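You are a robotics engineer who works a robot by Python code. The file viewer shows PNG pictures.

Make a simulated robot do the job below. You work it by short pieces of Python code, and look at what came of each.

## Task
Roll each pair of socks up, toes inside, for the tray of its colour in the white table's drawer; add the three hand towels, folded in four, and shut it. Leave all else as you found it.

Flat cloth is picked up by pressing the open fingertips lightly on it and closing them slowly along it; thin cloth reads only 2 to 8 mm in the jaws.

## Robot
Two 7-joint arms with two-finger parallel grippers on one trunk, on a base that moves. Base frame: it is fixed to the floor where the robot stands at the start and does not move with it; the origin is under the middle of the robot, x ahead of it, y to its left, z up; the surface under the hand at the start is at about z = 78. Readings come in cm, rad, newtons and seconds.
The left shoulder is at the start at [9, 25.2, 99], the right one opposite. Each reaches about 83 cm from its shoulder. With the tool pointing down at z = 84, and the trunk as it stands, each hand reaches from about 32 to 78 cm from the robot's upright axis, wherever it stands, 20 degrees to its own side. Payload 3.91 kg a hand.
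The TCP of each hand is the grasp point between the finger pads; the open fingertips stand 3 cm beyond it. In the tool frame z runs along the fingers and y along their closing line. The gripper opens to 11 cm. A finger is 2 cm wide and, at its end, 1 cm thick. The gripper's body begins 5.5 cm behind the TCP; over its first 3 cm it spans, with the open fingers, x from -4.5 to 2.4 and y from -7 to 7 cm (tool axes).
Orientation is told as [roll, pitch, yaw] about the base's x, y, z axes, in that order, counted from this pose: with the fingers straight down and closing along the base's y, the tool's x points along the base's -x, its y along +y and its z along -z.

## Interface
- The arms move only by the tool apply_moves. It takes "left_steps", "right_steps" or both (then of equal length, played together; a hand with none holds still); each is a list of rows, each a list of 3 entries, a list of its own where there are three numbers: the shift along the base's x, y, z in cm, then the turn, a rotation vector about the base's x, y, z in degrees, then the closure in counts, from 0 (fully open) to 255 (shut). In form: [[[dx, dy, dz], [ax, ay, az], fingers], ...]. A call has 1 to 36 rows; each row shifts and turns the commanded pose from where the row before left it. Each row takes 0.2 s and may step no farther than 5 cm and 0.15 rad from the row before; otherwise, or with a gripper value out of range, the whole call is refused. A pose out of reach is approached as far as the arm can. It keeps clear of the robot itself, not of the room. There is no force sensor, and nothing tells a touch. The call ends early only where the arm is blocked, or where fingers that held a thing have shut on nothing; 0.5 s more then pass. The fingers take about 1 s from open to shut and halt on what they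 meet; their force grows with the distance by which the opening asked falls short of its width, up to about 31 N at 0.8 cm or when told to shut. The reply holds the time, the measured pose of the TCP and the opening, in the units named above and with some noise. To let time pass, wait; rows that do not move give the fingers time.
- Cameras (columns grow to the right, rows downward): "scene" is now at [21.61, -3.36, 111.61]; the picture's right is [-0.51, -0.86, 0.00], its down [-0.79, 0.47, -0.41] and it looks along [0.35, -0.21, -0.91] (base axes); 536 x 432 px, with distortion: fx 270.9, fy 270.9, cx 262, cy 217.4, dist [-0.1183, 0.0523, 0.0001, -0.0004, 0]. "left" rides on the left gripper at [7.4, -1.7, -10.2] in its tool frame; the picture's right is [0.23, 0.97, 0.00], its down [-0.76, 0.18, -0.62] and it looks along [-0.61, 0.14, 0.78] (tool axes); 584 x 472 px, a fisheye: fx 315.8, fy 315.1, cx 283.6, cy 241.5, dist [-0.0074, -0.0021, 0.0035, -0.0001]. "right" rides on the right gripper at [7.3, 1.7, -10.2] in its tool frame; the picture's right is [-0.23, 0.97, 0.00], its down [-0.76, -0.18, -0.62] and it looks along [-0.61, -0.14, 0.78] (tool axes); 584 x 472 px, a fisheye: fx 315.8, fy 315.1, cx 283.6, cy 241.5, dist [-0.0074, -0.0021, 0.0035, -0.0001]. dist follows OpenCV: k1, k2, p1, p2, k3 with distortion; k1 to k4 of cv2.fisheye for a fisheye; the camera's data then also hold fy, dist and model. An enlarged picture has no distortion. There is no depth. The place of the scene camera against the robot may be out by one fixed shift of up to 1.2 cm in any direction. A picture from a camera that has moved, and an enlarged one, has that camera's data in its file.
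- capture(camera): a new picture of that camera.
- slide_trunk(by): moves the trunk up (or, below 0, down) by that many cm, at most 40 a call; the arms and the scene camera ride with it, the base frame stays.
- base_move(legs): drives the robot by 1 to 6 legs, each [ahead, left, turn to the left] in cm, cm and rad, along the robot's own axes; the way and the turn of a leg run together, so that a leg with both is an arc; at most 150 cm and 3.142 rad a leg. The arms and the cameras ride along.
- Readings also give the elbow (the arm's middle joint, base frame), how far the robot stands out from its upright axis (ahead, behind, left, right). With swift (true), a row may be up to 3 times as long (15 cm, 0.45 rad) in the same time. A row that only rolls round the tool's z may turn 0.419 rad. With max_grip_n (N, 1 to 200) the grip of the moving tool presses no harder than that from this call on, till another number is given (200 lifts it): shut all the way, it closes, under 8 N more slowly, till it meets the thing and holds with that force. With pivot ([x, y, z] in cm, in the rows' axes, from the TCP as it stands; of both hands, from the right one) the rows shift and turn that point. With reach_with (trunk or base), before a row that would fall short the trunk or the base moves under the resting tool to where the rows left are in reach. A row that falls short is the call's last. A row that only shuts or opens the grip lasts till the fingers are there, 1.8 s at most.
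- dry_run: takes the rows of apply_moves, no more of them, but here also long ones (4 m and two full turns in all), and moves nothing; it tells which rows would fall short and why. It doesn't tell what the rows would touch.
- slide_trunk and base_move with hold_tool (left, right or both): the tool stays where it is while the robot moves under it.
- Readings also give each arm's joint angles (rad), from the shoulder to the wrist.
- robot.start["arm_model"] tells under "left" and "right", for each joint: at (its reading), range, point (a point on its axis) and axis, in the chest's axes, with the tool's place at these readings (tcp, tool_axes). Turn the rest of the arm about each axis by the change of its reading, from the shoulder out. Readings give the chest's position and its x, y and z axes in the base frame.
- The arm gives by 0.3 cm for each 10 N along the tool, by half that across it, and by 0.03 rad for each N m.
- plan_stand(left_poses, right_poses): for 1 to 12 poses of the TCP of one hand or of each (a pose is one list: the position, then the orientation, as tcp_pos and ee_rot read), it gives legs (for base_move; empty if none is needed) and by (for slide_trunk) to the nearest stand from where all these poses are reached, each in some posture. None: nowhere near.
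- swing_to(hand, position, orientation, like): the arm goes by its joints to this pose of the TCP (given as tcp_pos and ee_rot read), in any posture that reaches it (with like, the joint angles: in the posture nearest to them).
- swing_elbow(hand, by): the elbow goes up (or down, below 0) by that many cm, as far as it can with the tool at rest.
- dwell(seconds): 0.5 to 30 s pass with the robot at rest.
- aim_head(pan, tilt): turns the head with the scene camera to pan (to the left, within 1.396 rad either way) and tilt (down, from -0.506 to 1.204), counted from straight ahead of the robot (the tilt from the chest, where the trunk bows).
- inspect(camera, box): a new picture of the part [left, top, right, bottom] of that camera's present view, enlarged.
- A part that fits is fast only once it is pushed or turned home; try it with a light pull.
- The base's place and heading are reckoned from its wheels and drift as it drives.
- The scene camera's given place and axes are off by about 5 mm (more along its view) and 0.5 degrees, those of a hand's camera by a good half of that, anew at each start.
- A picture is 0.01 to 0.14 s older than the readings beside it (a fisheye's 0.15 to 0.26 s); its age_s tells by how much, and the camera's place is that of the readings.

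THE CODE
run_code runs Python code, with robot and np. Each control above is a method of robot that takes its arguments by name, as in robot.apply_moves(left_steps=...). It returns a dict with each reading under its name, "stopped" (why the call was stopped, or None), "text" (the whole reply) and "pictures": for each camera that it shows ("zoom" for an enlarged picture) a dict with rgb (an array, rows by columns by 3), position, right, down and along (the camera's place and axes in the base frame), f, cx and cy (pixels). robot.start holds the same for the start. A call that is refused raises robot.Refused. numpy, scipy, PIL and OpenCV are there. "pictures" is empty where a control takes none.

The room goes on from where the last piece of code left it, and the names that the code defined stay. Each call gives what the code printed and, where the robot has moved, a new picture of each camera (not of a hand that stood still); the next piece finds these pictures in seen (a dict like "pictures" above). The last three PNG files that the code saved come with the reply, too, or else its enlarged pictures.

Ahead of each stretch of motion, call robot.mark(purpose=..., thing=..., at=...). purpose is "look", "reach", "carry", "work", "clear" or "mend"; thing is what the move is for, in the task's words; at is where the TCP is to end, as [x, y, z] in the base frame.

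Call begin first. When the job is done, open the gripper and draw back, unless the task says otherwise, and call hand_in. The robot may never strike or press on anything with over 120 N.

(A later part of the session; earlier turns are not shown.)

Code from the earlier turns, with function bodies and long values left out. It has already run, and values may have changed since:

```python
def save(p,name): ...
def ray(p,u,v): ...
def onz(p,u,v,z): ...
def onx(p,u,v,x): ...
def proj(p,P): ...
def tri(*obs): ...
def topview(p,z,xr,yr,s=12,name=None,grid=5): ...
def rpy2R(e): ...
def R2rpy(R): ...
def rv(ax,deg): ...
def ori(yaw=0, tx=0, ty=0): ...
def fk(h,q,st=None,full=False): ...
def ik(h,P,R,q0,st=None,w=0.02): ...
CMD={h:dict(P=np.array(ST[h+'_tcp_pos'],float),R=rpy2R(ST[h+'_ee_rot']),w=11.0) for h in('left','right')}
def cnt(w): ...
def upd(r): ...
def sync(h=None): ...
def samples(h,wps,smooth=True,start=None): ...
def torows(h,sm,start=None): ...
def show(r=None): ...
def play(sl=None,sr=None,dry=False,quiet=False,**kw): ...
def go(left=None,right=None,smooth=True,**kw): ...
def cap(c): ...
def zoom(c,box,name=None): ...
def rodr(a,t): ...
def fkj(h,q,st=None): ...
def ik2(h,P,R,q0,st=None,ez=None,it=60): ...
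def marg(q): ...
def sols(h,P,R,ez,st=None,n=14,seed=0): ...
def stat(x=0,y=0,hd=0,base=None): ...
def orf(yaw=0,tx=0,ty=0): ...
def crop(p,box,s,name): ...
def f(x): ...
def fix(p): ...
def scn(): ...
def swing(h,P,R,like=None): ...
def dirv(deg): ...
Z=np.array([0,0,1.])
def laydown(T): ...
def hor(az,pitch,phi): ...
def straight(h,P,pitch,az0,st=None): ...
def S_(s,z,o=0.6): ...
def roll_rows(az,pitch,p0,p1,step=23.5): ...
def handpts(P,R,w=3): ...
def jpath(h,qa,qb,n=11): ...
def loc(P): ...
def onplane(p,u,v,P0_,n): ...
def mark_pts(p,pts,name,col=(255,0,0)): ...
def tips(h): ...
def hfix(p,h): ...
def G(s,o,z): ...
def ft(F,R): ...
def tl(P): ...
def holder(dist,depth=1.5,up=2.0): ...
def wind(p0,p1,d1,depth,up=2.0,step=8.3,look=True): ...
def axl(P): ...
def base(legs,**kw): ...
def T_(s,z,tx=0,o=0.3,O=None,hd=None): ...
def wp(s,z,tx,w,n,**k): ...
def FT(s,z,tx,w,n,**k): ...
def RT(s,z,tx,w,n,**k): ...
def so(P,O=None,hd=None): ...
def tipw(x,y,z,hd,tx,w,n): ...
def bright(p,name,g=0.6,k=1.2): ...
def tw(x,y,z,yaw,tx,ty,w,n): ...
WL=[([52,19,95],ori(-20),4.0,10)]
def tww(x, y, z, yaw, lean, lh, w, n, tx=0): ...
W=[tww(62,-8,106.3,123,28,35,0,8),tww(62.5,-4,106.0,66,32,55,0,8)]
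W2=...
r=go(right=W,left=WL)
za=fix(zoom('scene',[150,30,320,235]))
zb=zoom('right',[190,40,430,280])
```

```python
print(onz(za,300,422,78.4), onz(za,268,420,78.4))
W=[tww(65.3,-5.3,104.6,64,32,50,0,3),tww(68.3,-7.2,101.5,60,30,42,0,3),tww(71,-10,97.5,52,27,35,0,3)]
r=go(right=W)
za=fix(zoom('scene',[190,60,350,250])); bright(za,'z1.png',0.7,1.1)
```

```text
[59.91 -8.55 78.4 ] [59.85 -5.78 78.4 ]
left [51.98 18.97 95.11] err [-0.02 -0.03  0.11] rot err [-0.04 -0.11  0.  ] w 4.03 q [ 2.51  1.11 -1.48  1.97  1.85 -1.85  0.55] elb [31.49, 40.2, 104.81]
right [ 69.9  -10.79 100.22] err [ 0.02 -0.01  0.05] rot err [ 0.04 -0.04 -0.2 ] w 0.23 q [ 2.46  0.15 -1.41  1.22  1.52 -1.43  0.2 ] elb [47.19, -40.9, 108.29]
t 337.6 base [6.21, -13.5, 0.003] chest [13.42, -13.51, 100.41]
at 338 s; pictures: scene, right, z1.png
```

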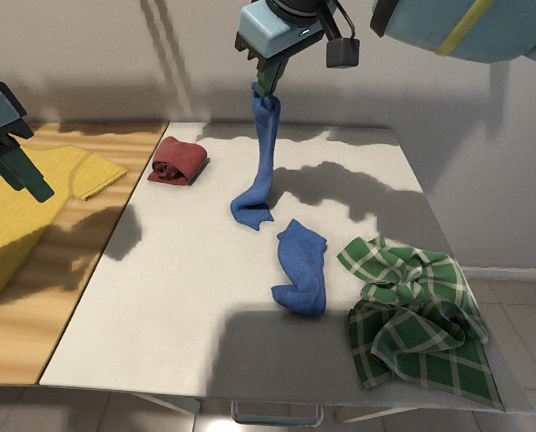

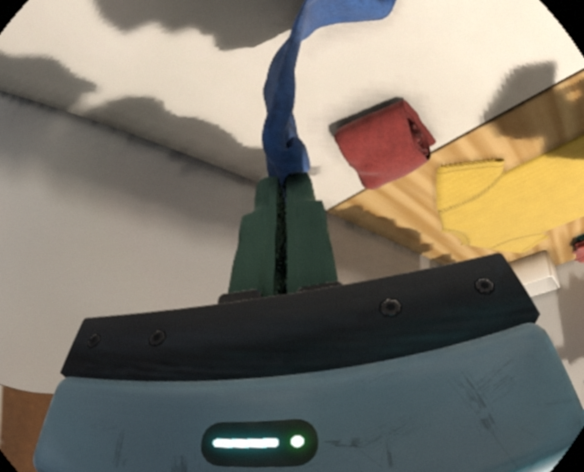

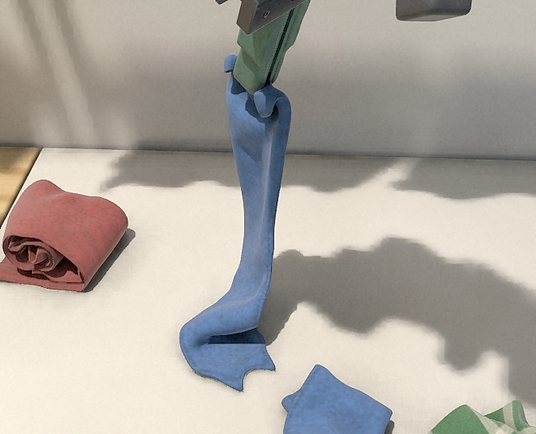

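```python
W=[tww(66,-6,104,60,30,48,0,3),tww(58,1,107.5,64,32,58,0,5),tww(59,0.3,106.0,64,32,58,0,3),tww(63.5,-2.8,105.0,64,32,55,0,3),tww(67.5,-6,103.3,62,32,48,0,3)]
r=go(right=W,dry=True)
if 'every row' in r['text']:
    r=go(right=W)
    za=fix(zoom('scene',[170,50,340,250])); bright(za,'z1.png',0.7,1.1)
```

```text
right rows 17 max step 3.31 max deg 3.14
every row is in reach
left [51.99 18.96 95.07] err [-0.01 -0.04  0.07] rot err [-0.04 -0.11  0.  ] w 4.03 q [ 2.53  1.11 -1.51  1.97  1.85 -1.84  0.55] elb [31.42, 40.23, 105.09]
right [ 66.44  -7.26 105.82] err [ 0.   -0.08 -0.02] rot err [ 0.21 -0.21 -0.04] w 0.23 q [ 2.5   0.13 -1.29  1.25  1.58 -1.42  0.1 ] elb [46.71, -40.09, 109.9]
t 342.0 base [6.21, -13.51, 0.003] chest [13.44, -13.52, 100.4]
at 342 s; pictures: scene, right, z1.png
```

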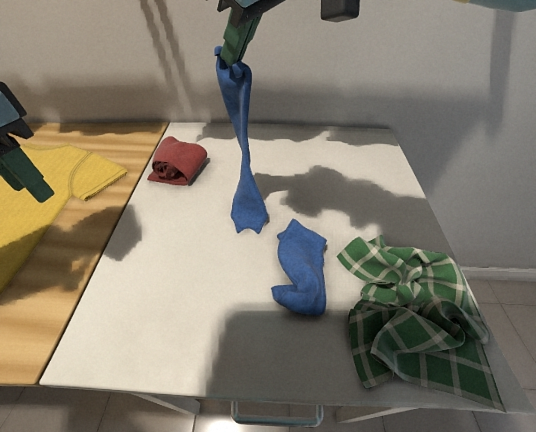

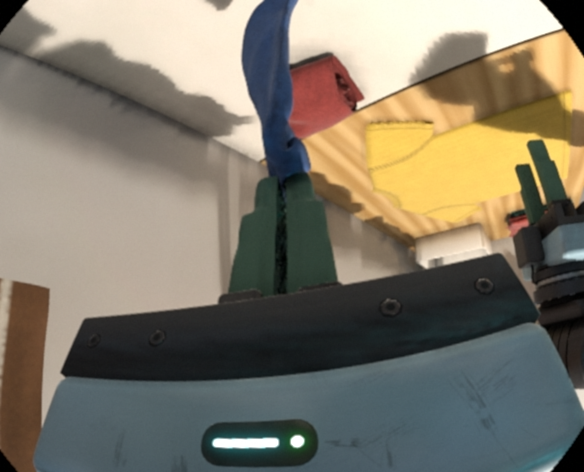

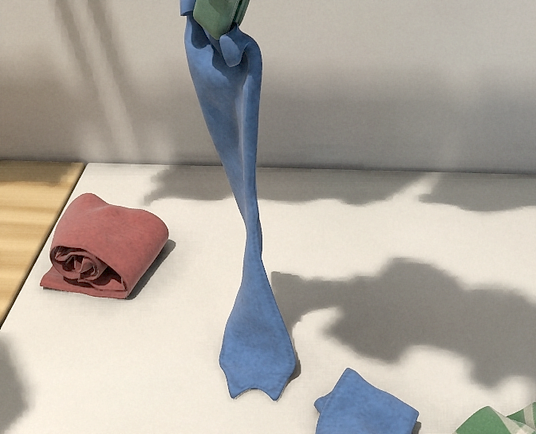

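```python
za=fix(zoom('scene',[205,130,290,240])); bright(za,'z1.png',0.7,1.2)
zb=zoom('right',[210,0,350,150]); bright(zb,'z2.png',0.6,1.2)
pl=cap('left'); bright(pl,'l.png',0.8,1.1)
```

```text
at 342 s; pictures: z1.png, z2.png, l.png
```

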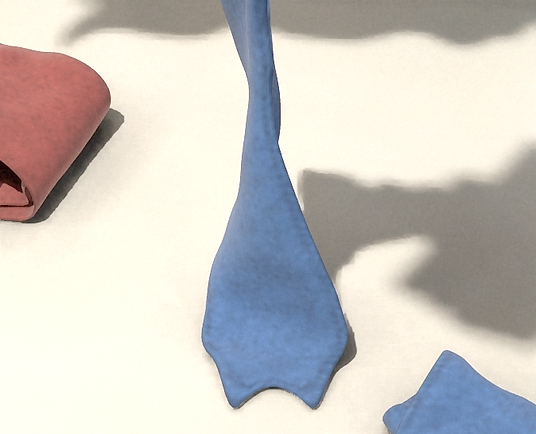

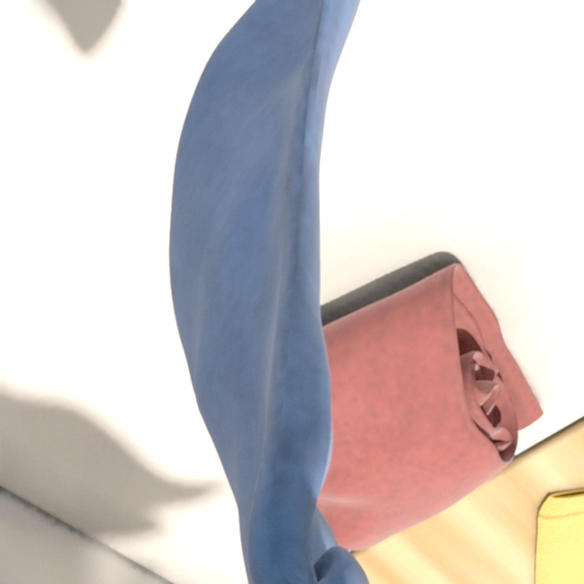

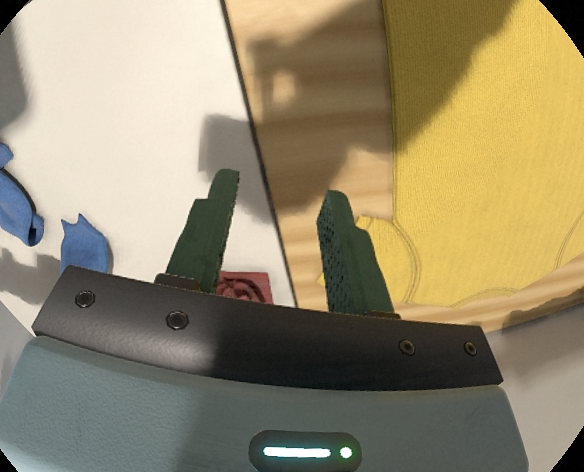

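```python
W=[tww(71,-10,99.3,52,29,35,0,3),tww(73.3,-15,93.5,36,24,22,0,4)]
W2=[tww(74.8,-21,87,22,20,15,0,4,8),tww(75.3,-26,81.8,12,15,10,0,4,22),tww(75.8,-28.6,79.4,11,12,10,0,3,35)]
r=go(right=W+W2,dry=True)
if 'every row' in r['text']:
    r=go(right=W)
    za=fix(zoom('scene',[200,90,380,250])); bright(za,'z1.png',0.7,1.1)
```

```text
right rows 18 max step 2.36 max deg 4.48
every row is in reach
left [51.97 18.98 95.07] err [-0.03 -0.02  0.07] rot err [-0.04 -0.11  0.  ] w 4.03 q [ 2.53  1.11 -1.51  1.97  1.85 -1.84  0.55] elb [31.42, 40.23, 105.09]
right [ 72.1  -15.41  96.27] err [-0.07  0.05  0.03] rot err [ 0.07  0.03 -0.05] w 0.23 q [ 2.41  0.21 -1.45  1.23  1.46 -1.46  0.41] elb [47.51, -42.7, 106.5]
t 344.4 base [6.21, -13.5, 0.003] chest [13.42, -13.5, 100.41]
at 345 s; pictures: scene, right, z1.png
```

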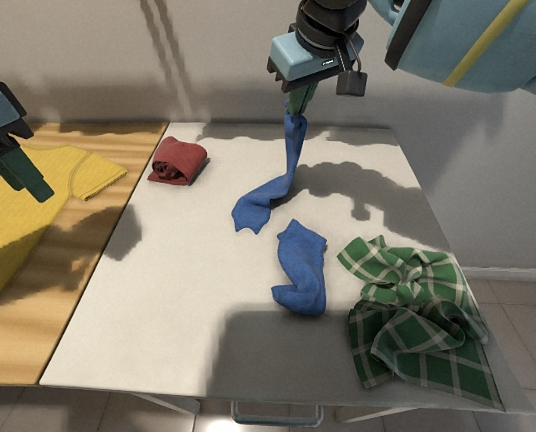

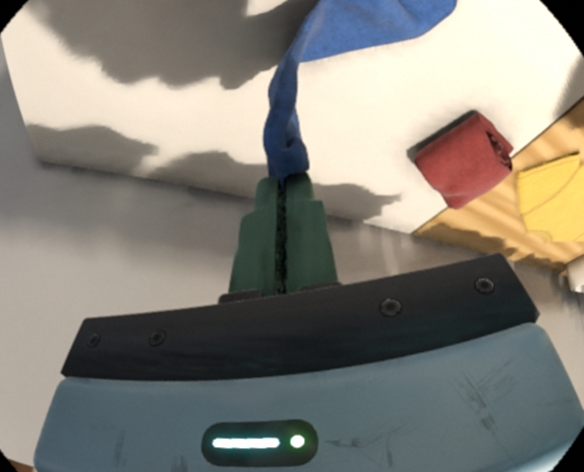

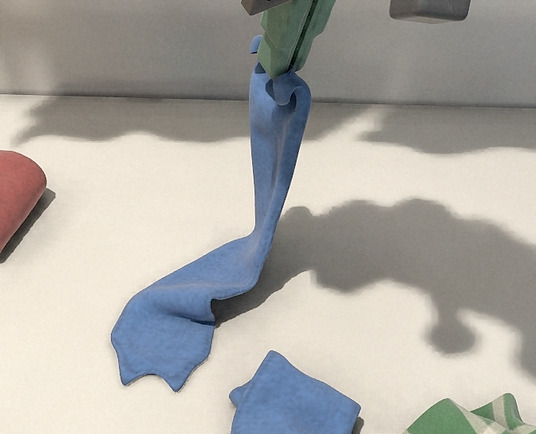

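```python
W2=[tww(76.5,-21,88,24,20,15,0,4,8),tww(77.5,-27,82.5,14,15,10,0,4,22),tww(78,-30.3,79.6,12,12,10,0,3,35)]
r=go(right=W2,dry=True)
if 'every row' in r['text']:
    r=go(right=W2)
    za=fix(zoom('scene',[215,120,395,255])); bright(za,'z1.png',0.7,1.1)
    bright(topview(za,78.5,(55,85),(-36,0),20),'tv.png',0.7,1.1)
```

```text
right rows 11 max step 2.3 max deg 4.55
every row is in reach
left [51.97 18.98 95.07] err [-0.03 -0.02  0.07] rot err [-0.04 -0.11  0.  ] w 4.03 q [ 2.53  1.11 -1.51  1.97  1.85 -1.84  0.55] elb [31.42, 40.2, 105.2]
right [ 77.71 -32.06  82.01] err [-0.14  0.01 -0.01] rot err [ 0.1  -0.31 -0.01] w 0.22 q [ 2.04  0.41 -1.21  0.74  1.84 -1.42 -0.  ] elb [46.51, -49.3, 95.42]
t 349.6 base [6.21, -13.5, 0.003] chest [13.4, -13.51, 100.49]
at 350 s; pictures: scene, right, z1.png, tv.png
```

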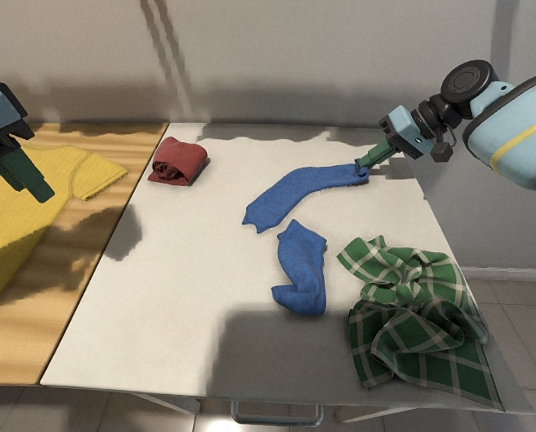

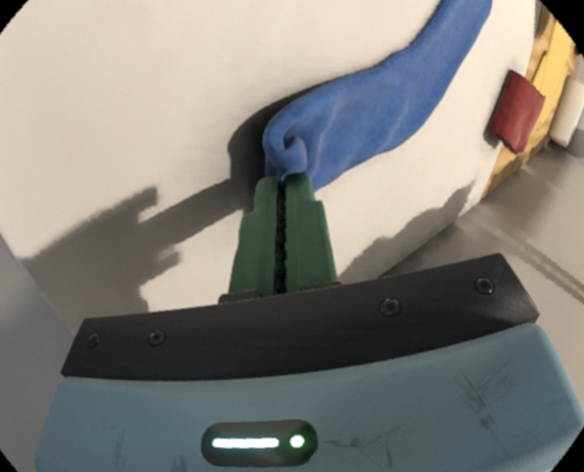

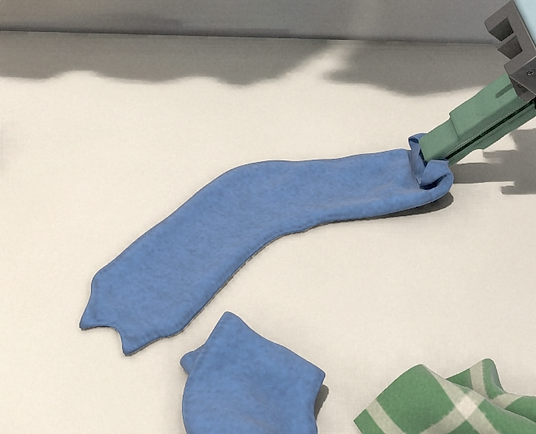

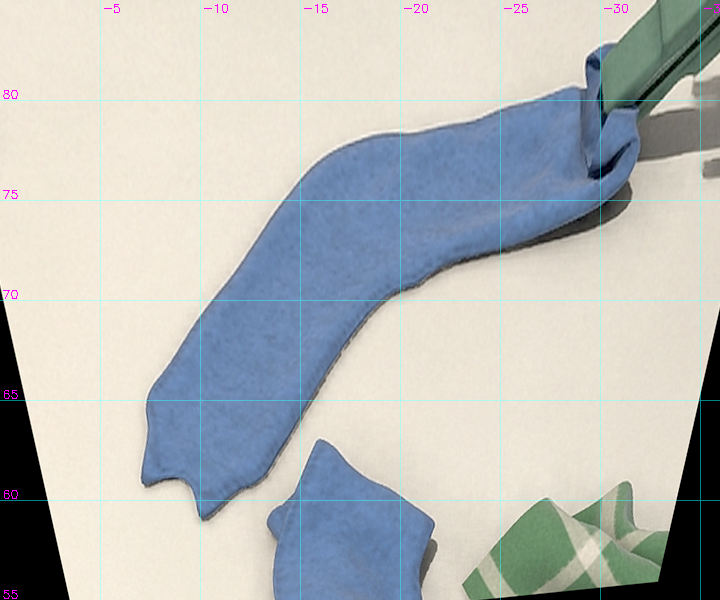

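```python
def mw(s,z,tx,w,n,O,hd,o=0,lean=0):
    R=ori(hd+90,-tx,0)
    if lean: R=rv(dirv(hd+180),-lean)@R
    return (ft(np.array([O[0],O[1],0.])+s*dirv(hd)+o*dirv(hd+90)+z*Z,R),R,w,n)
def mF(s,z,tx,w,n,**k):
    a=np.radians(tx); return mw(s-w/2*np.cos(a),z-w/2*np.sin(a),tx,w,n,**k)
def mR(s,z,tx,w,n,**k):
    a=np.radians(tx); return mw(s+w/2*np.cos(a),z+w/2*np.sin(a),tx,w,n,**k)
k=dict(O=(78,-30.3),hd=-78,lean=12)
print(mw(0,79.6,-35,0,1,**k)[0],CMD['right']['P'])
W=[mw(0.2,78.9,-28,0,2,**k),mR(-0.2,78.9,-15,1.8,2,**k),mR(-0.8,78.8,-6,3.2,2,**k),mR(2.0,78.7,-4,3.2,3,**k),mR(3,82,0,3.2,2,**k)]
W+=[tw(66,-25,90,10,0,5,3.2,4),tw(52,-17,89,10,0,0,3.2,5)]
r=go(right=W,dry=True)
if 'every row' in r['text']:
    robot.mark(purpose='mend',thing='blue socks',at=[52,-17,92])
    r=go(right=W)
    pr=cap('right'); zb=zoom('right',[170,40,410,280]); bright(zb,'z2.png',0.7,1.1)
    bright(topview(pr,78.8,(42,86),(-38,-2),18),'tv.png',0.7,1.1)
```

```text
[ 77.86 -32.09  82.  ] [ 77.85 -32.07  82.02]
right rows 20 max step 5.72 max deg 6.5
every row is in reach
Traceback (most recent call last):
  File "code137", line 17, in <module>
    r=go(right=W)
  File "code8", line 56, in go
    return play(samples('left',left,smooth) if left else None,samples('right',right,smooth) if right else None,**kw)
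  File "code8", line 47, in play
    r=robot.apply_moves(**a,**kw);upd(r)
Refused: row 13 steps farther than a row can; nothing moved
at 350 s; pictures: scene
```

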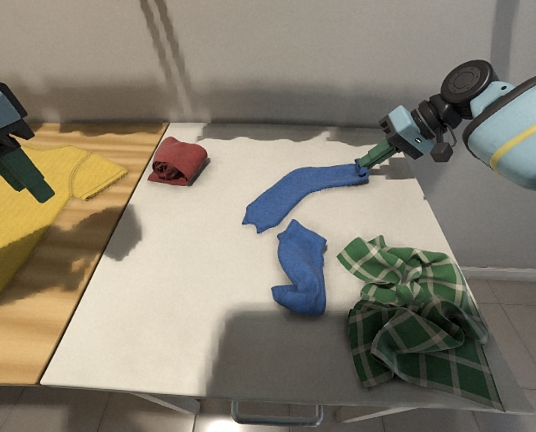

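```python
W=[mw(0.2,78.9,-28,0,2,**k),mR(-0.2,78.9,-15,1.8,2,**k),mR(-0.8,78.8,-6,3.2,2,**k),mR(2.0,78.7,-4,3.2,3,**k),mR(3,82,0,3.2,2,**k)]
W+=[tw(68,-26,89,10,0,5,3.2,6),tw(57,-17,88,10,0,0,3.2,5)]
r=go(right=W)
pr=cap('right'); zb=zoom('right',[170,10,410,250]); bright(zb,'z2.png',0.7,1.1)
bright(topview(pr,78.8,(42,66),(-28,-6),28),'tv.png',0.7,1.1)
```

```text
left [51.98 18.96 95.04] err [-0.02 -0.04  0.04] rot err [ 0.07 -0.15  0.  ] w 4.03 q [ 2.53  1.11 -1.51  1.97  1.85 -1.84  0.55] elb [31.38, 40.2, 105.11]
right [ 56.88 -17.    91.08] err [-0.12  0.    0.08] rot err [ 0.03 -0.17 -0.09] w 3.22 q [ 2.36  0.3  -1.45  1.63  1.73 -1.73  1.18] elb [47.29, -45.79, 104.71]
t 354.5 base [6.21, -13.51, 0.003] chest [13.44, -13.52, 100.4]
at 355 s; pictures: scene, right, z2.png, tv.png
```

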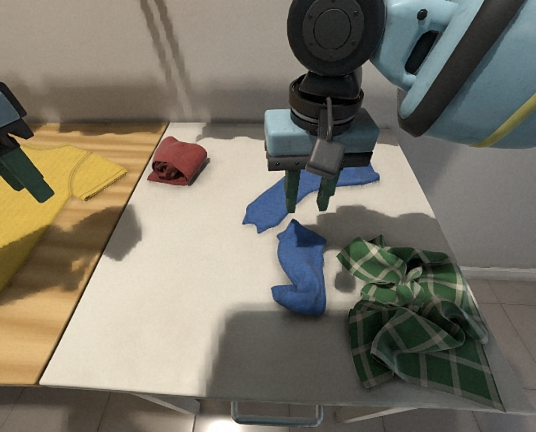

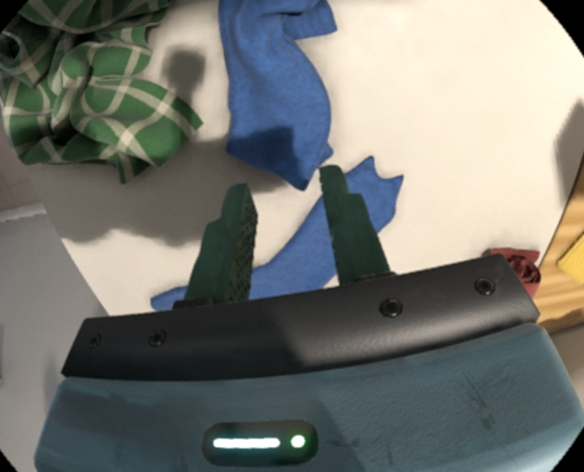

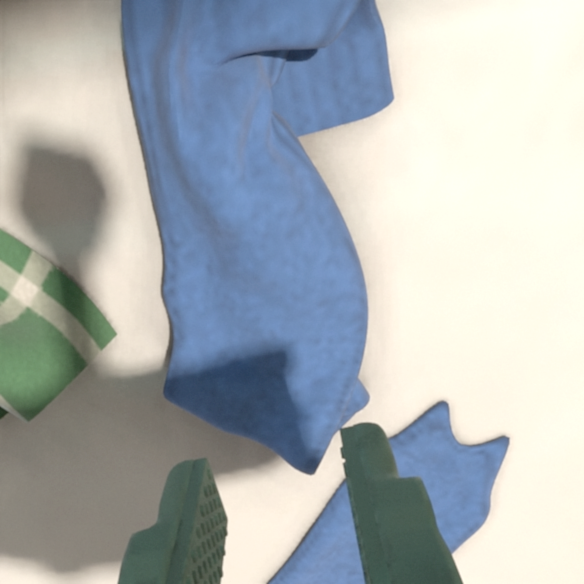

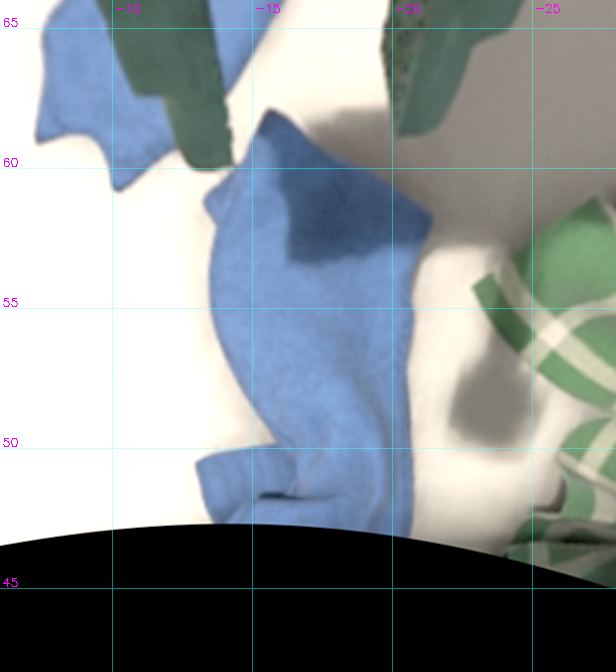

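```python
k=dict(O=(0,-14.0),hd=0)   # s = x ; the "rear" finger is the near one
W=[mR(48.0,84,-6,2.5,10,**k)]
robot.mark(purpose='mend',thing='blue socks',at=[49.3,-14,81])
r=go(right=W)
pr=cap('right'); zb=zoom('right',[170,40,410,280]); bright(zb,'z2.png',0.7,1.1)
bright(topview(pr,78.6,(42,58),(-24,-8),40,grid=2),'tv.png',0.7,1.1)
```

```text
left [51.97 18.98 95.04] err [-0.03 -0.02  0.04] rot err [-0.04 -0.11  0.  ] w 4.03 q [ 2.54  1.11 -1.51  1.97  1.85 -1.84  0.55] elb [31.41, 40.18, 105.0]
right [ 49.51 -13.96  86.97] err [-0.05  0.04  0.12] rot err [-0.11  0.07  0.07] w 2.63 q [ 2.23  0.25 -1.4   1.8   1.74 -1.75  0.  ] elb [48.11, -44.12, 100.4]
t 357.0 base [6.21, -13.51, 0.003] chest [13.46, -13.5, 100.32]
at 357 s; pictures: scene, right, z2.png, tv.png
```

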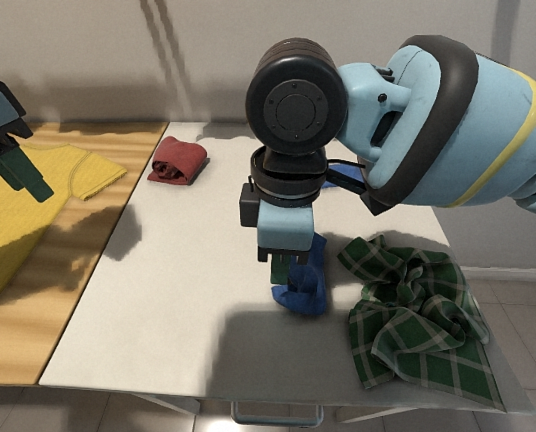

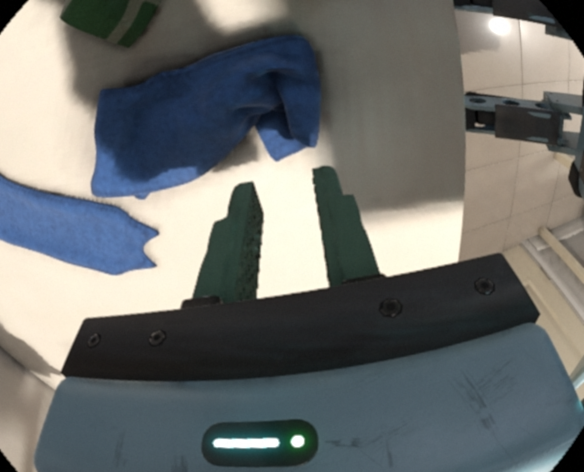

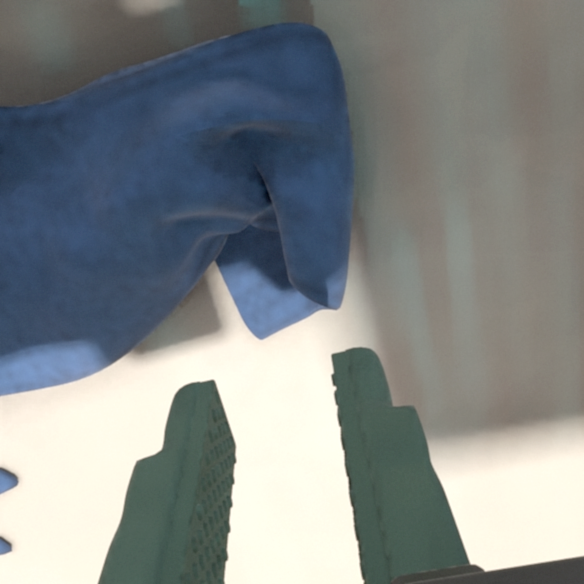

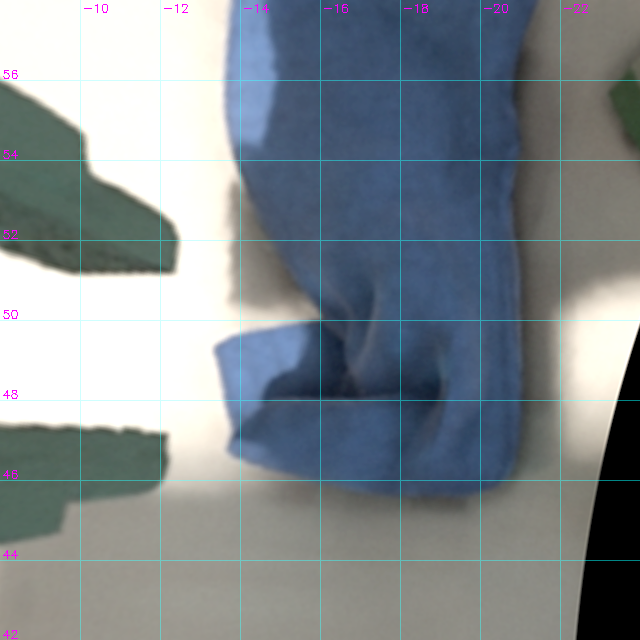

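```python
k=dict(O=(0,-14.6),hd=0)
W=[mR(48.25,80.5,-7,2.3,3,**k),mR(48.2,78.25,-7,2.3,3,**k)]
r=go(right=W)
zb=zoom('right',[200,80,380,260]); bright(zb,'z1.png',0.7,1.1)
W=[mR(48.2,78.2,-7,1.2,3,**k)]
P,R,_,_=mR(48.2,78.15,-7,0.4,2,**k); W.append((P,R,0,3))
r=go(right=W)
zb=zoom('right',[200,80,380,260]); bright(zb,'z2.png',0.7,1.1)
```

```text
left [51.97 18.97 95.04] err [-0.03 -0.03  0.04] rot err [-0.04 -0.11  0.  ] w 4.03 q [ 2.53  1.11 -1.51  1.97  1.85 -1.84  0.55] elb [31.4, 40.2, 105.1]
right [ 49.74 -14.65  81.2 ] err [ 0.03 -0.05  0.11] rot err [0.17 0.22 0.13] w 2.32 q [ 2.14  0.28 -1.47  1.82  1.66 -1.67 -0.03] elb [47.81, -45.1, 97.32]
t 358.5 base [6.21, -13.51, 0.003] chest [13.45, -13.5, 100.36]
left [51.97 18.97 95.04] err [-0.03 -0.03  0.04] rot err [-0.04 -0.11  0.  ] w 4.03 q [ 2.53  1.11 -1.51  1.97  1.85 -1.84  0.55] elb [31.4, 40.2, 105.1]
right [ 48.75 -14.66  81.2 ] err [-0.01 -0.06  0.1 ] rot err [0.23 0.1  0.13] w 0.22 q [ 2.13  0.29 -1.47  1.85  1.66 -1.67  0.  ] elb [47.81, -45.19, 97.19]
t 360.0 base [6.21, -13.51, 0.003] chest [13.44, -13.5, 100.36]
at 360 s; pictures: scene, right, z1.png, z2.png
```

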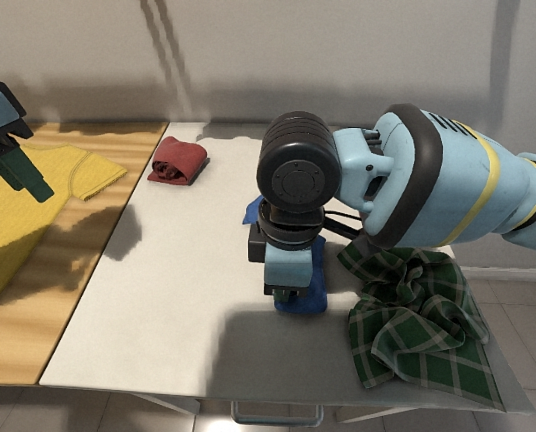

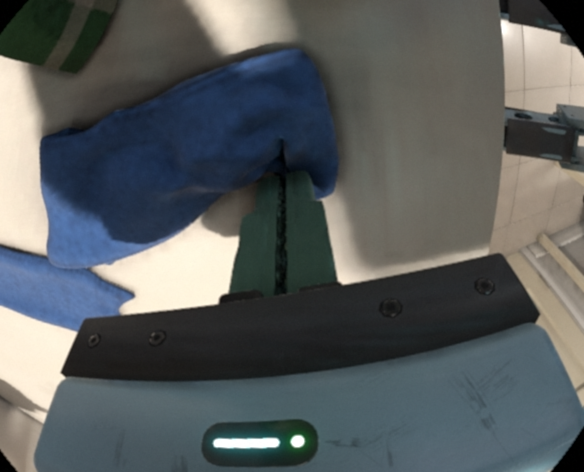

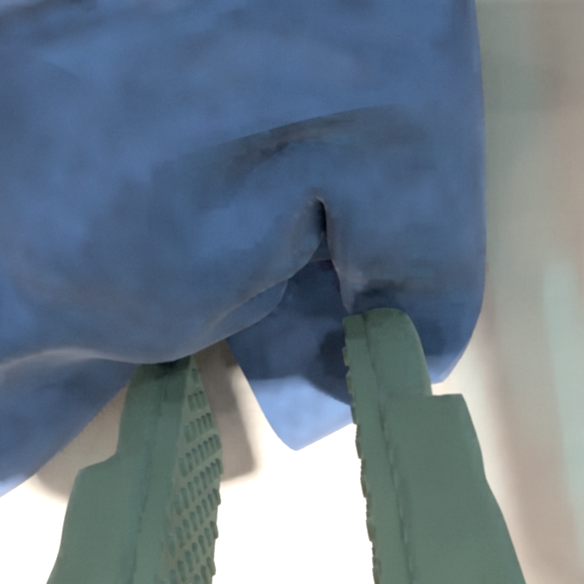

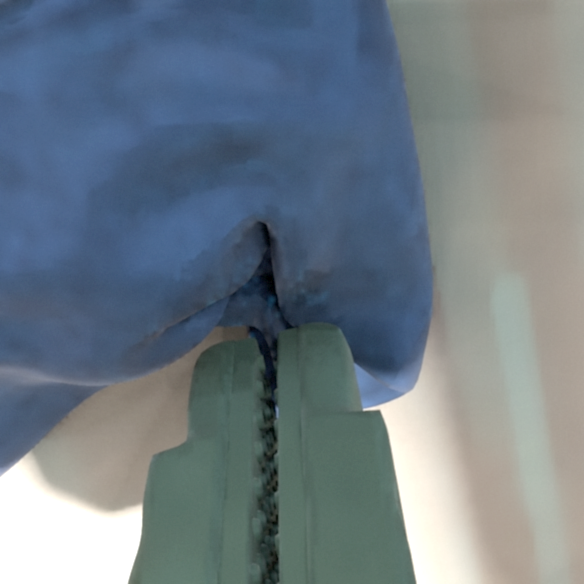

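```python
W=[tww(48.6,-12,83,90,3,58,0,3),tww(50,-10,94,84,16,58,0,5),tww(53,-6,104,74,28,58,0,5),tww(57,0,108.5,64,33,58,0,4)]
r=go(right=W,dry=True)
if 'every row' in r['text']:
    robot.mark(purpose='mend',thing='blue socks',at=[78,-32,82])
    r=go(right=W)
    za=fix(zoom('scene',[110,10,330,270])); bright(za,'z1.png',0.7,1.1)
    pl=cap('left'); bright(pl,'l.png',0.8,1.1)
```

```text
right rows 17 max step 2.31 max deg 3.12
every row is in reach
left [51.98 18.96 95.04] err [-0.02 -0.04  0.04] rot err [ 0.07 -0.15  0.  ] w 4.03 q [ 2.53  1.11 -1.51  1.97  1.85 -1.84  0.55] elb [31.4, 40.2, 105.1]
right [ 56.12  -1.33 111.13] err [-0.01  0.06  0.11] rot err [ 0.14 -0.18  0.1 ] w 0.2 q [ 2.55  0.02 -1.12  1.37  1.59 -1.54  0.32] elb [46.01, -36.59, 111.71]
t 363.9 base [6.21, -13.5, 0.003] chest [13.44, -13.53, 100.42]
at 364 s; pictures: scene, right, z1.png, l.png
```

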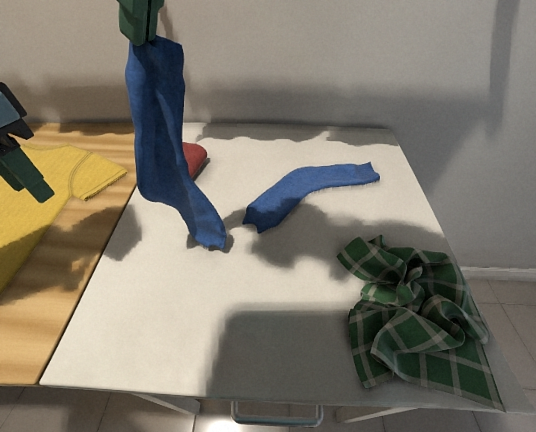

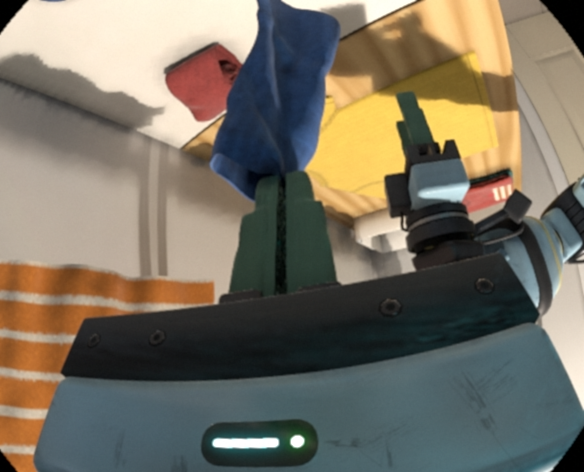

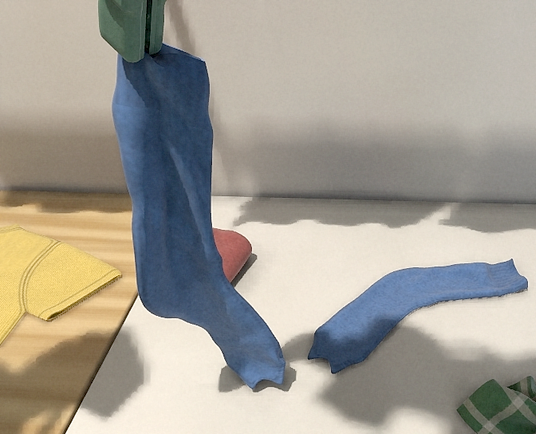

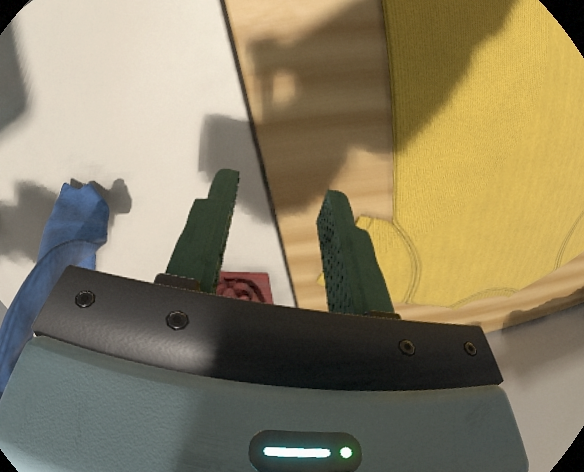

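```python
pl=hfix(cap('left'),'left'); pr=cap('right')
zl=hfix(zoom('left',[10,150,150,290]),'left'); bright(zl,'z2.png',0.7,1.1)
zs=fix(zoom('scene',[125,170,265,270])); bright(zs,'z1.png',0.7,1.1)
print('heel',tri((za,143,308),(pr,336,20)),'cuffcorner',tri((za,205,62),(pr,214,162)))
ps=scn()
zs2=fix(zoom('scene',[230,140,400,250]))
bright(topview(zs2,78.5,(55,86),(-38,-2),20),'tv.png',0.7,1.1)
```

```text
heel (array([53.12,  3.56, 92.51]), [0.09, 0.09]) cuffcorner (array([ 58.73,  -3.04, 107.32]), [0.17, 0.17])
at 366 s; pictures: z2.png, z1.png, tv.png
```

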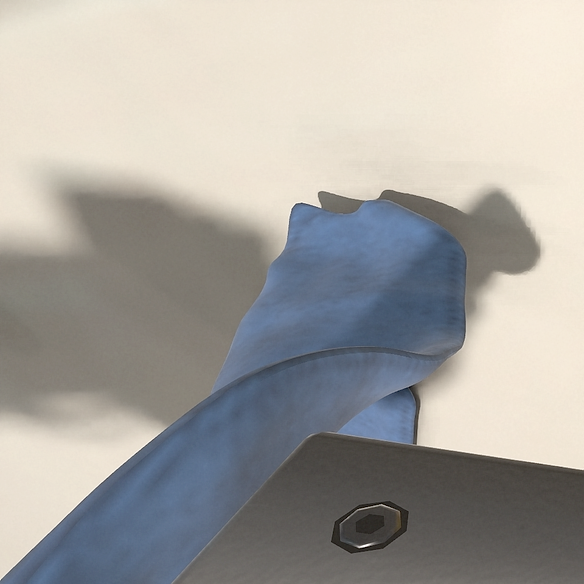

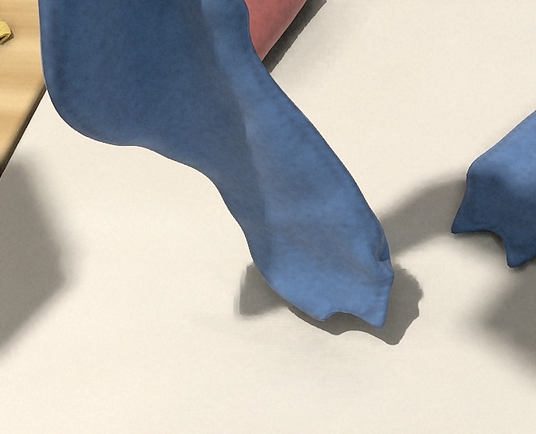

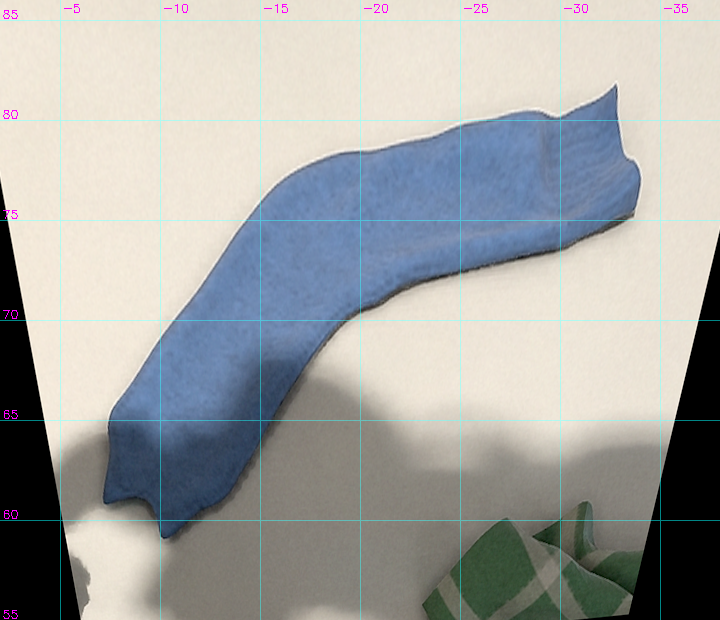

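```python
print(tri((zs,382,325),(zl,296,205)),tri((zs,322,318),(zl,380,200)),tri((zs,338,312),(zl,350,213)))
print('sole corner',tri((zs,262,275),(zl,465,255)))
```

```text
(array([54.45, -5.1 , 79.13]), [0.41, 0.41]) (array([54.9 , -2.3 , 78.55]), [0.44, 0.44]) (array([54.92, -3.13, 79.23]), [0.36, 0.36])
sole corner (array([56.81,  0.61, 79.34]), [0.05, 0.05])
at 366 s; pictures: none, as the robot has not moved
```

```python
W=[tww(60,-4,109,40,32,52,0,4),tww(63,-7.2,108.3,22,32,46,0,3),tww(68,-10.4,106.0,16,31,40,0,4)]
r=go(right=W,dry=True)
if 'every row' in r['text']:
    r=go(right=W)
    za=fix(zoom('scene',[190,20,400,260])); bright(za,'z1.png',0.7,1.1)
    zs=fix(zoom('scene',[215,160,325,250])); bright(zs,'z2.png',0.7,1.1)
```

```text
right rows 11 max step 1.66 max deg 5.83
every row is in reach
left [51.98 18.97 95.03] err [-0.02 -0.03  0.03] rot err [-0.04 -0.11  0.  ] w 4.03 q [ 2.53  1.11 -1.51  1.97  1.85 -1.84  0.55] elb [31.4, 40.2, 105.1]
right [ 66.82 -11.42 108.69] err [ 0.   -0.03  0.12] rot err [ 0.24 -0.31  0.03] w 0.2 q [ 2.51  0.18 -1.22  1.26  1.52 -1.55  0.85] elb [46.41, -41.8, 110.5]
t 368.9 base [6.21, -13.51, 0.003] chest [13.44, -13.52, 100.49]
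at 369 s; pictures: scene, right, z1.png, z2.png
```

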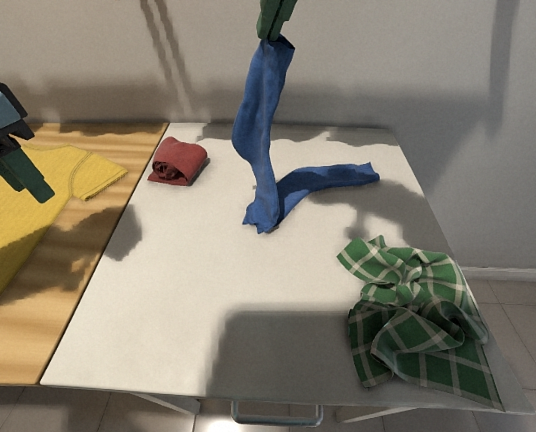

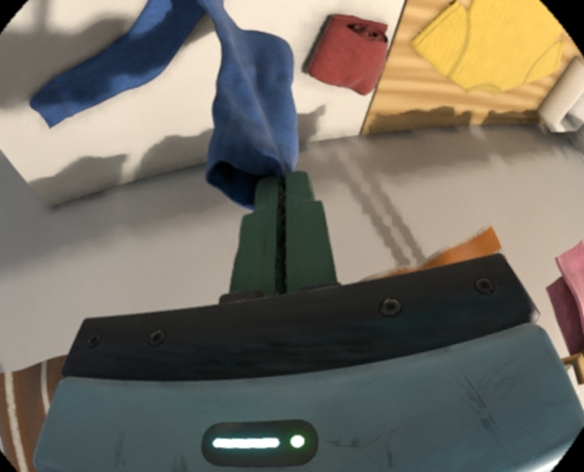

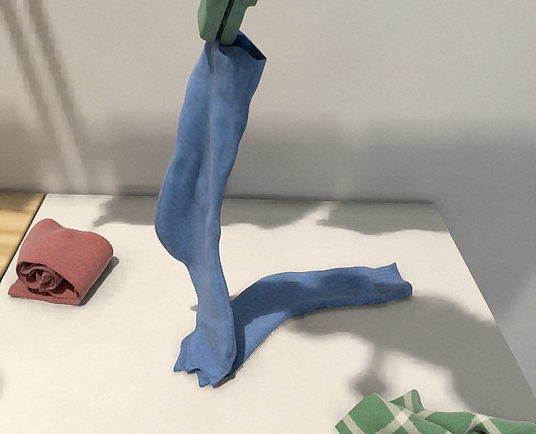

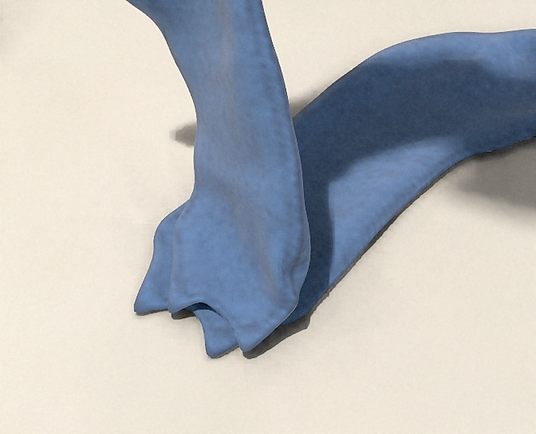

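```python
W=[tww(72,-13.3,101.8,-8,28,30,0,4),tww(75.2,-17,96,-28,24,18,0,4)]
r=go(right=W,dry=True)
if 'every row' in r['text']:
    r=go(right=W)
    za=fix(zoom('scene',[220,70,400,250])); bright(za,'z1.png',0.7,1.1)
    bright(topview(za,78.7,(55,86),(-38,-2),20),'tv.png',0.7,1.1)
```

```text
right rows 8 max step 1.98 max deg 5.86
every row is in reach
left [51.97 18.97 95.05] err [-0.03 -0.03  0.05] rot err [-0.04 -0.11  0.  ] w 4.03 q [ 2.54  1.11 -1.51  1.97  1.85 -1.84  0.55] elb [31.4, 40.21, 104.98]
right [ 74.07 -17.37  98.86] err [0.03 0.01 0.12] rot err [ 0.05 -0.13 -0.33] w 0.2 q [ 2.4   0.19 -1.35  1.11  1.39 -1.55  1.42] elb [47.59, -41.91, 106.4]
t 372.2 base [6.2, -13.51, 0.003] chest [13.47, -13.5, 100.26]
at 372 s; pictures: scene, right, z1.png, tv.png
```

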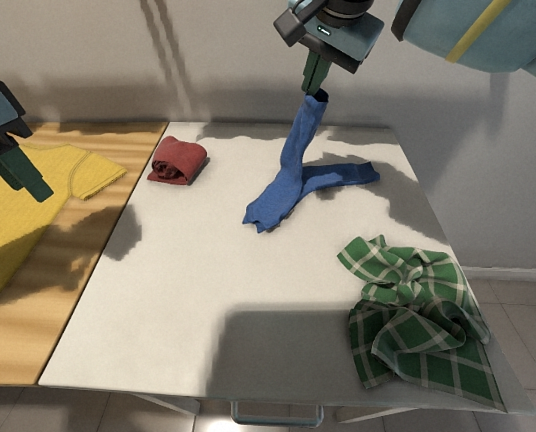

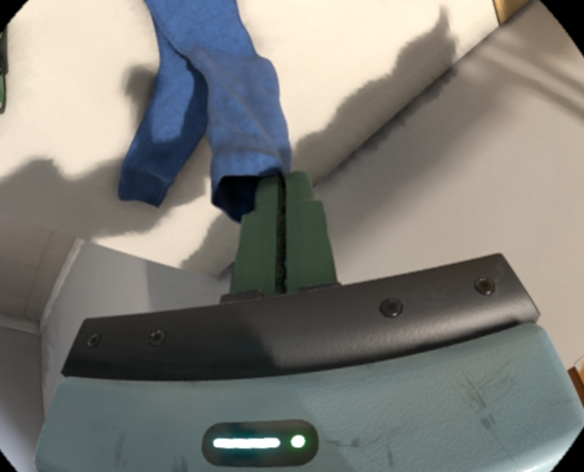

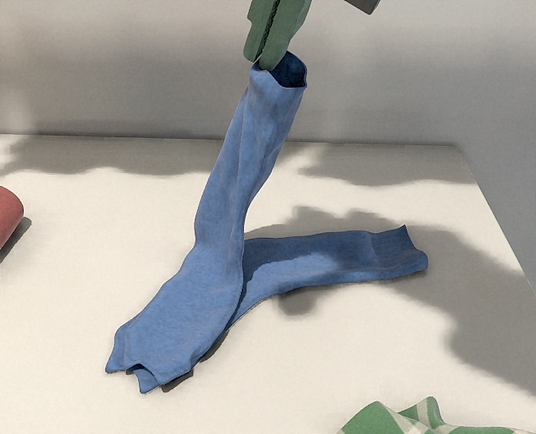

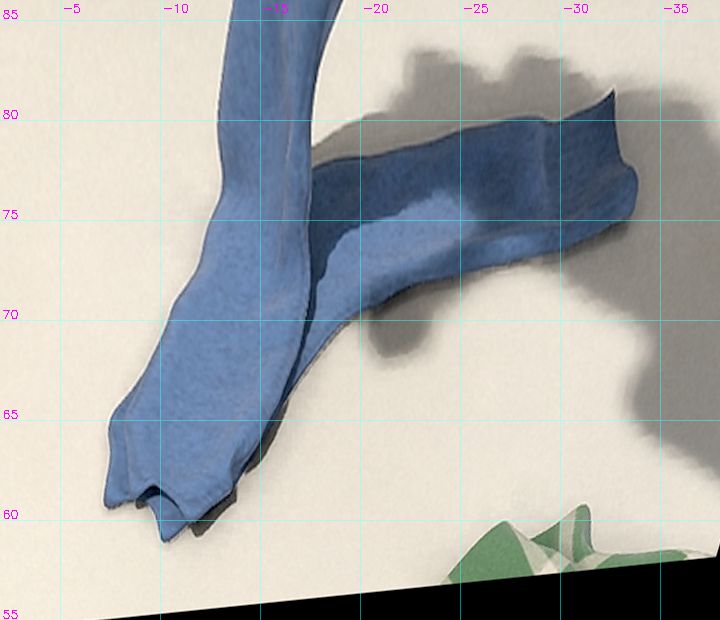

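```python
W=[tww(77.2,-22.3,89.5,-48,22,30,0,4),tww(78.5,-27.7,83.3,-64,24,55,0,4),tww(79.2,-31.0,80.0,-70,28,65,0,3)]
r=go(right=W,dry=True)
if 'every row' in r['text']:
    r=go(right=W)
    za=fix(zoom('scene',[230,120,400,250])); bright(za,'z1.png',0.7,1.1)
    bright(topview(za,78.7,(55,86),(-38,-2),20),'tv.png',0.7,1.1)
```

```text
right rows 11 max step 2.27 max deg 5.39
every row is in reach
left [51.97 18.98 95.04] err [-0.03 -0.02  0.04] rot err [-0.04 -0.11  0.  ] w 4.03 q [ 2.53  1.11 -1.51  1.97  1.85 -1.84  0.55] elb [31.4, 40.2, 105.1]
right [ 78.6  -32.22  82.76] err [-0.    0.06  0.11] rot err [-0.  -0.2 -0.2] w 0.18 q [ 2.04  0.45 -1.18  0.95  1.57 -1.36  1.66] elb [46.0, -50.68, 95.3]
t 375.5 base [6.21, -13.51, 0.003] chest [13.42, -13.51, 100.39]
at 376 s; pictures: scene, right, z1.png, tv.png
```

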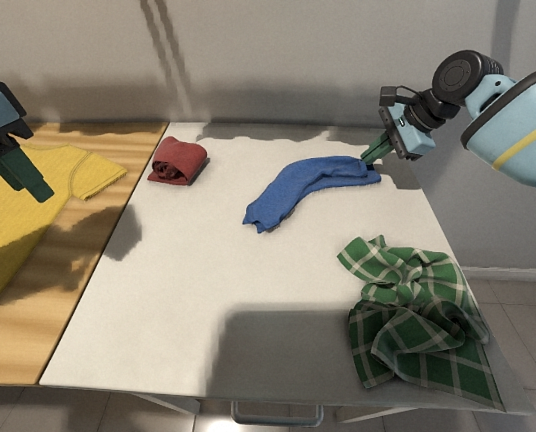

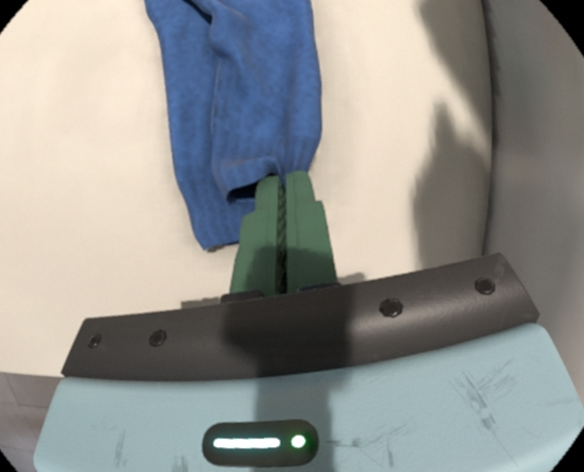

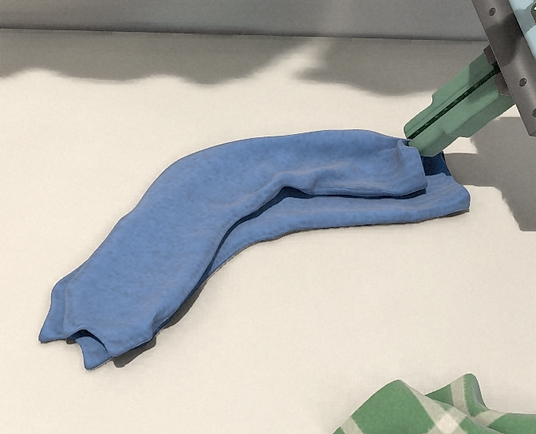

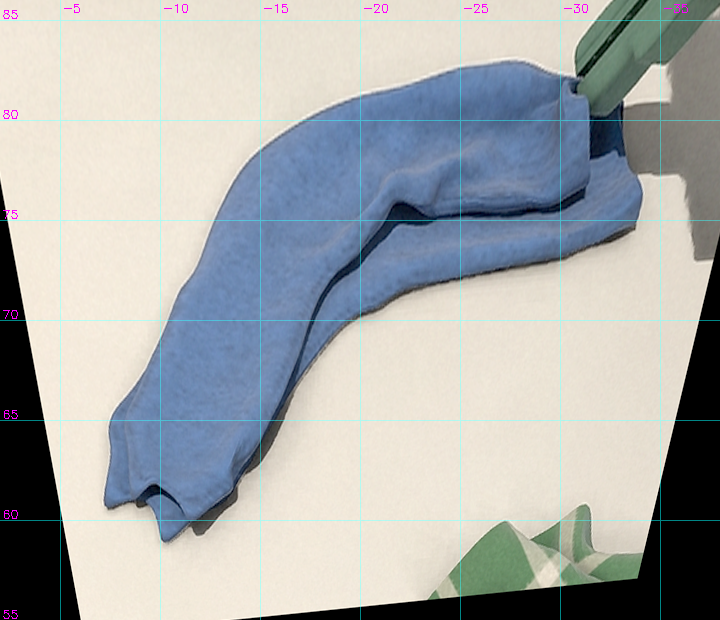

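```python
W=[tww(77.8,-32.3,82.0,-72,28,65,0,3),tww(77.8,-33.6,80.0,-72,28,65,0,3)]
r=go(right=W)
za=fix(zoom('scene',[230,120,400,250])); bright(za,'z1.png',0.7,1.1)
bright(topview(za,78.9,(55,86),(-38,-2),20),'tv.png',0.7,1.1)
```

```text
left [51.97 18.96 95.04] err [-0.03 -0.04  0.04] rot err [-0.04 -0.11  0.  ] w 4.03 q [ 2.53  1.11 -1.51  1.97  1.85 -1.84  0.55] elb [31.4, 40.2, 105.1]
right [ 77.15 -34.82  82.71] err [-0.05  0.06  0.06] rot err [-0.16 -0.13  0.12] w 0.18 q [ 2.02  0.55 -1.19  1.05  1.6  -1.36  1.7 ] elb [44.7, -53.51, 95.1]
t 377.2 base [6.21, -13.51, 0.003] chest [13.43, -13.51, 100.48]
at 377 s; pictures: scene, right, z1.png, tv.png
```

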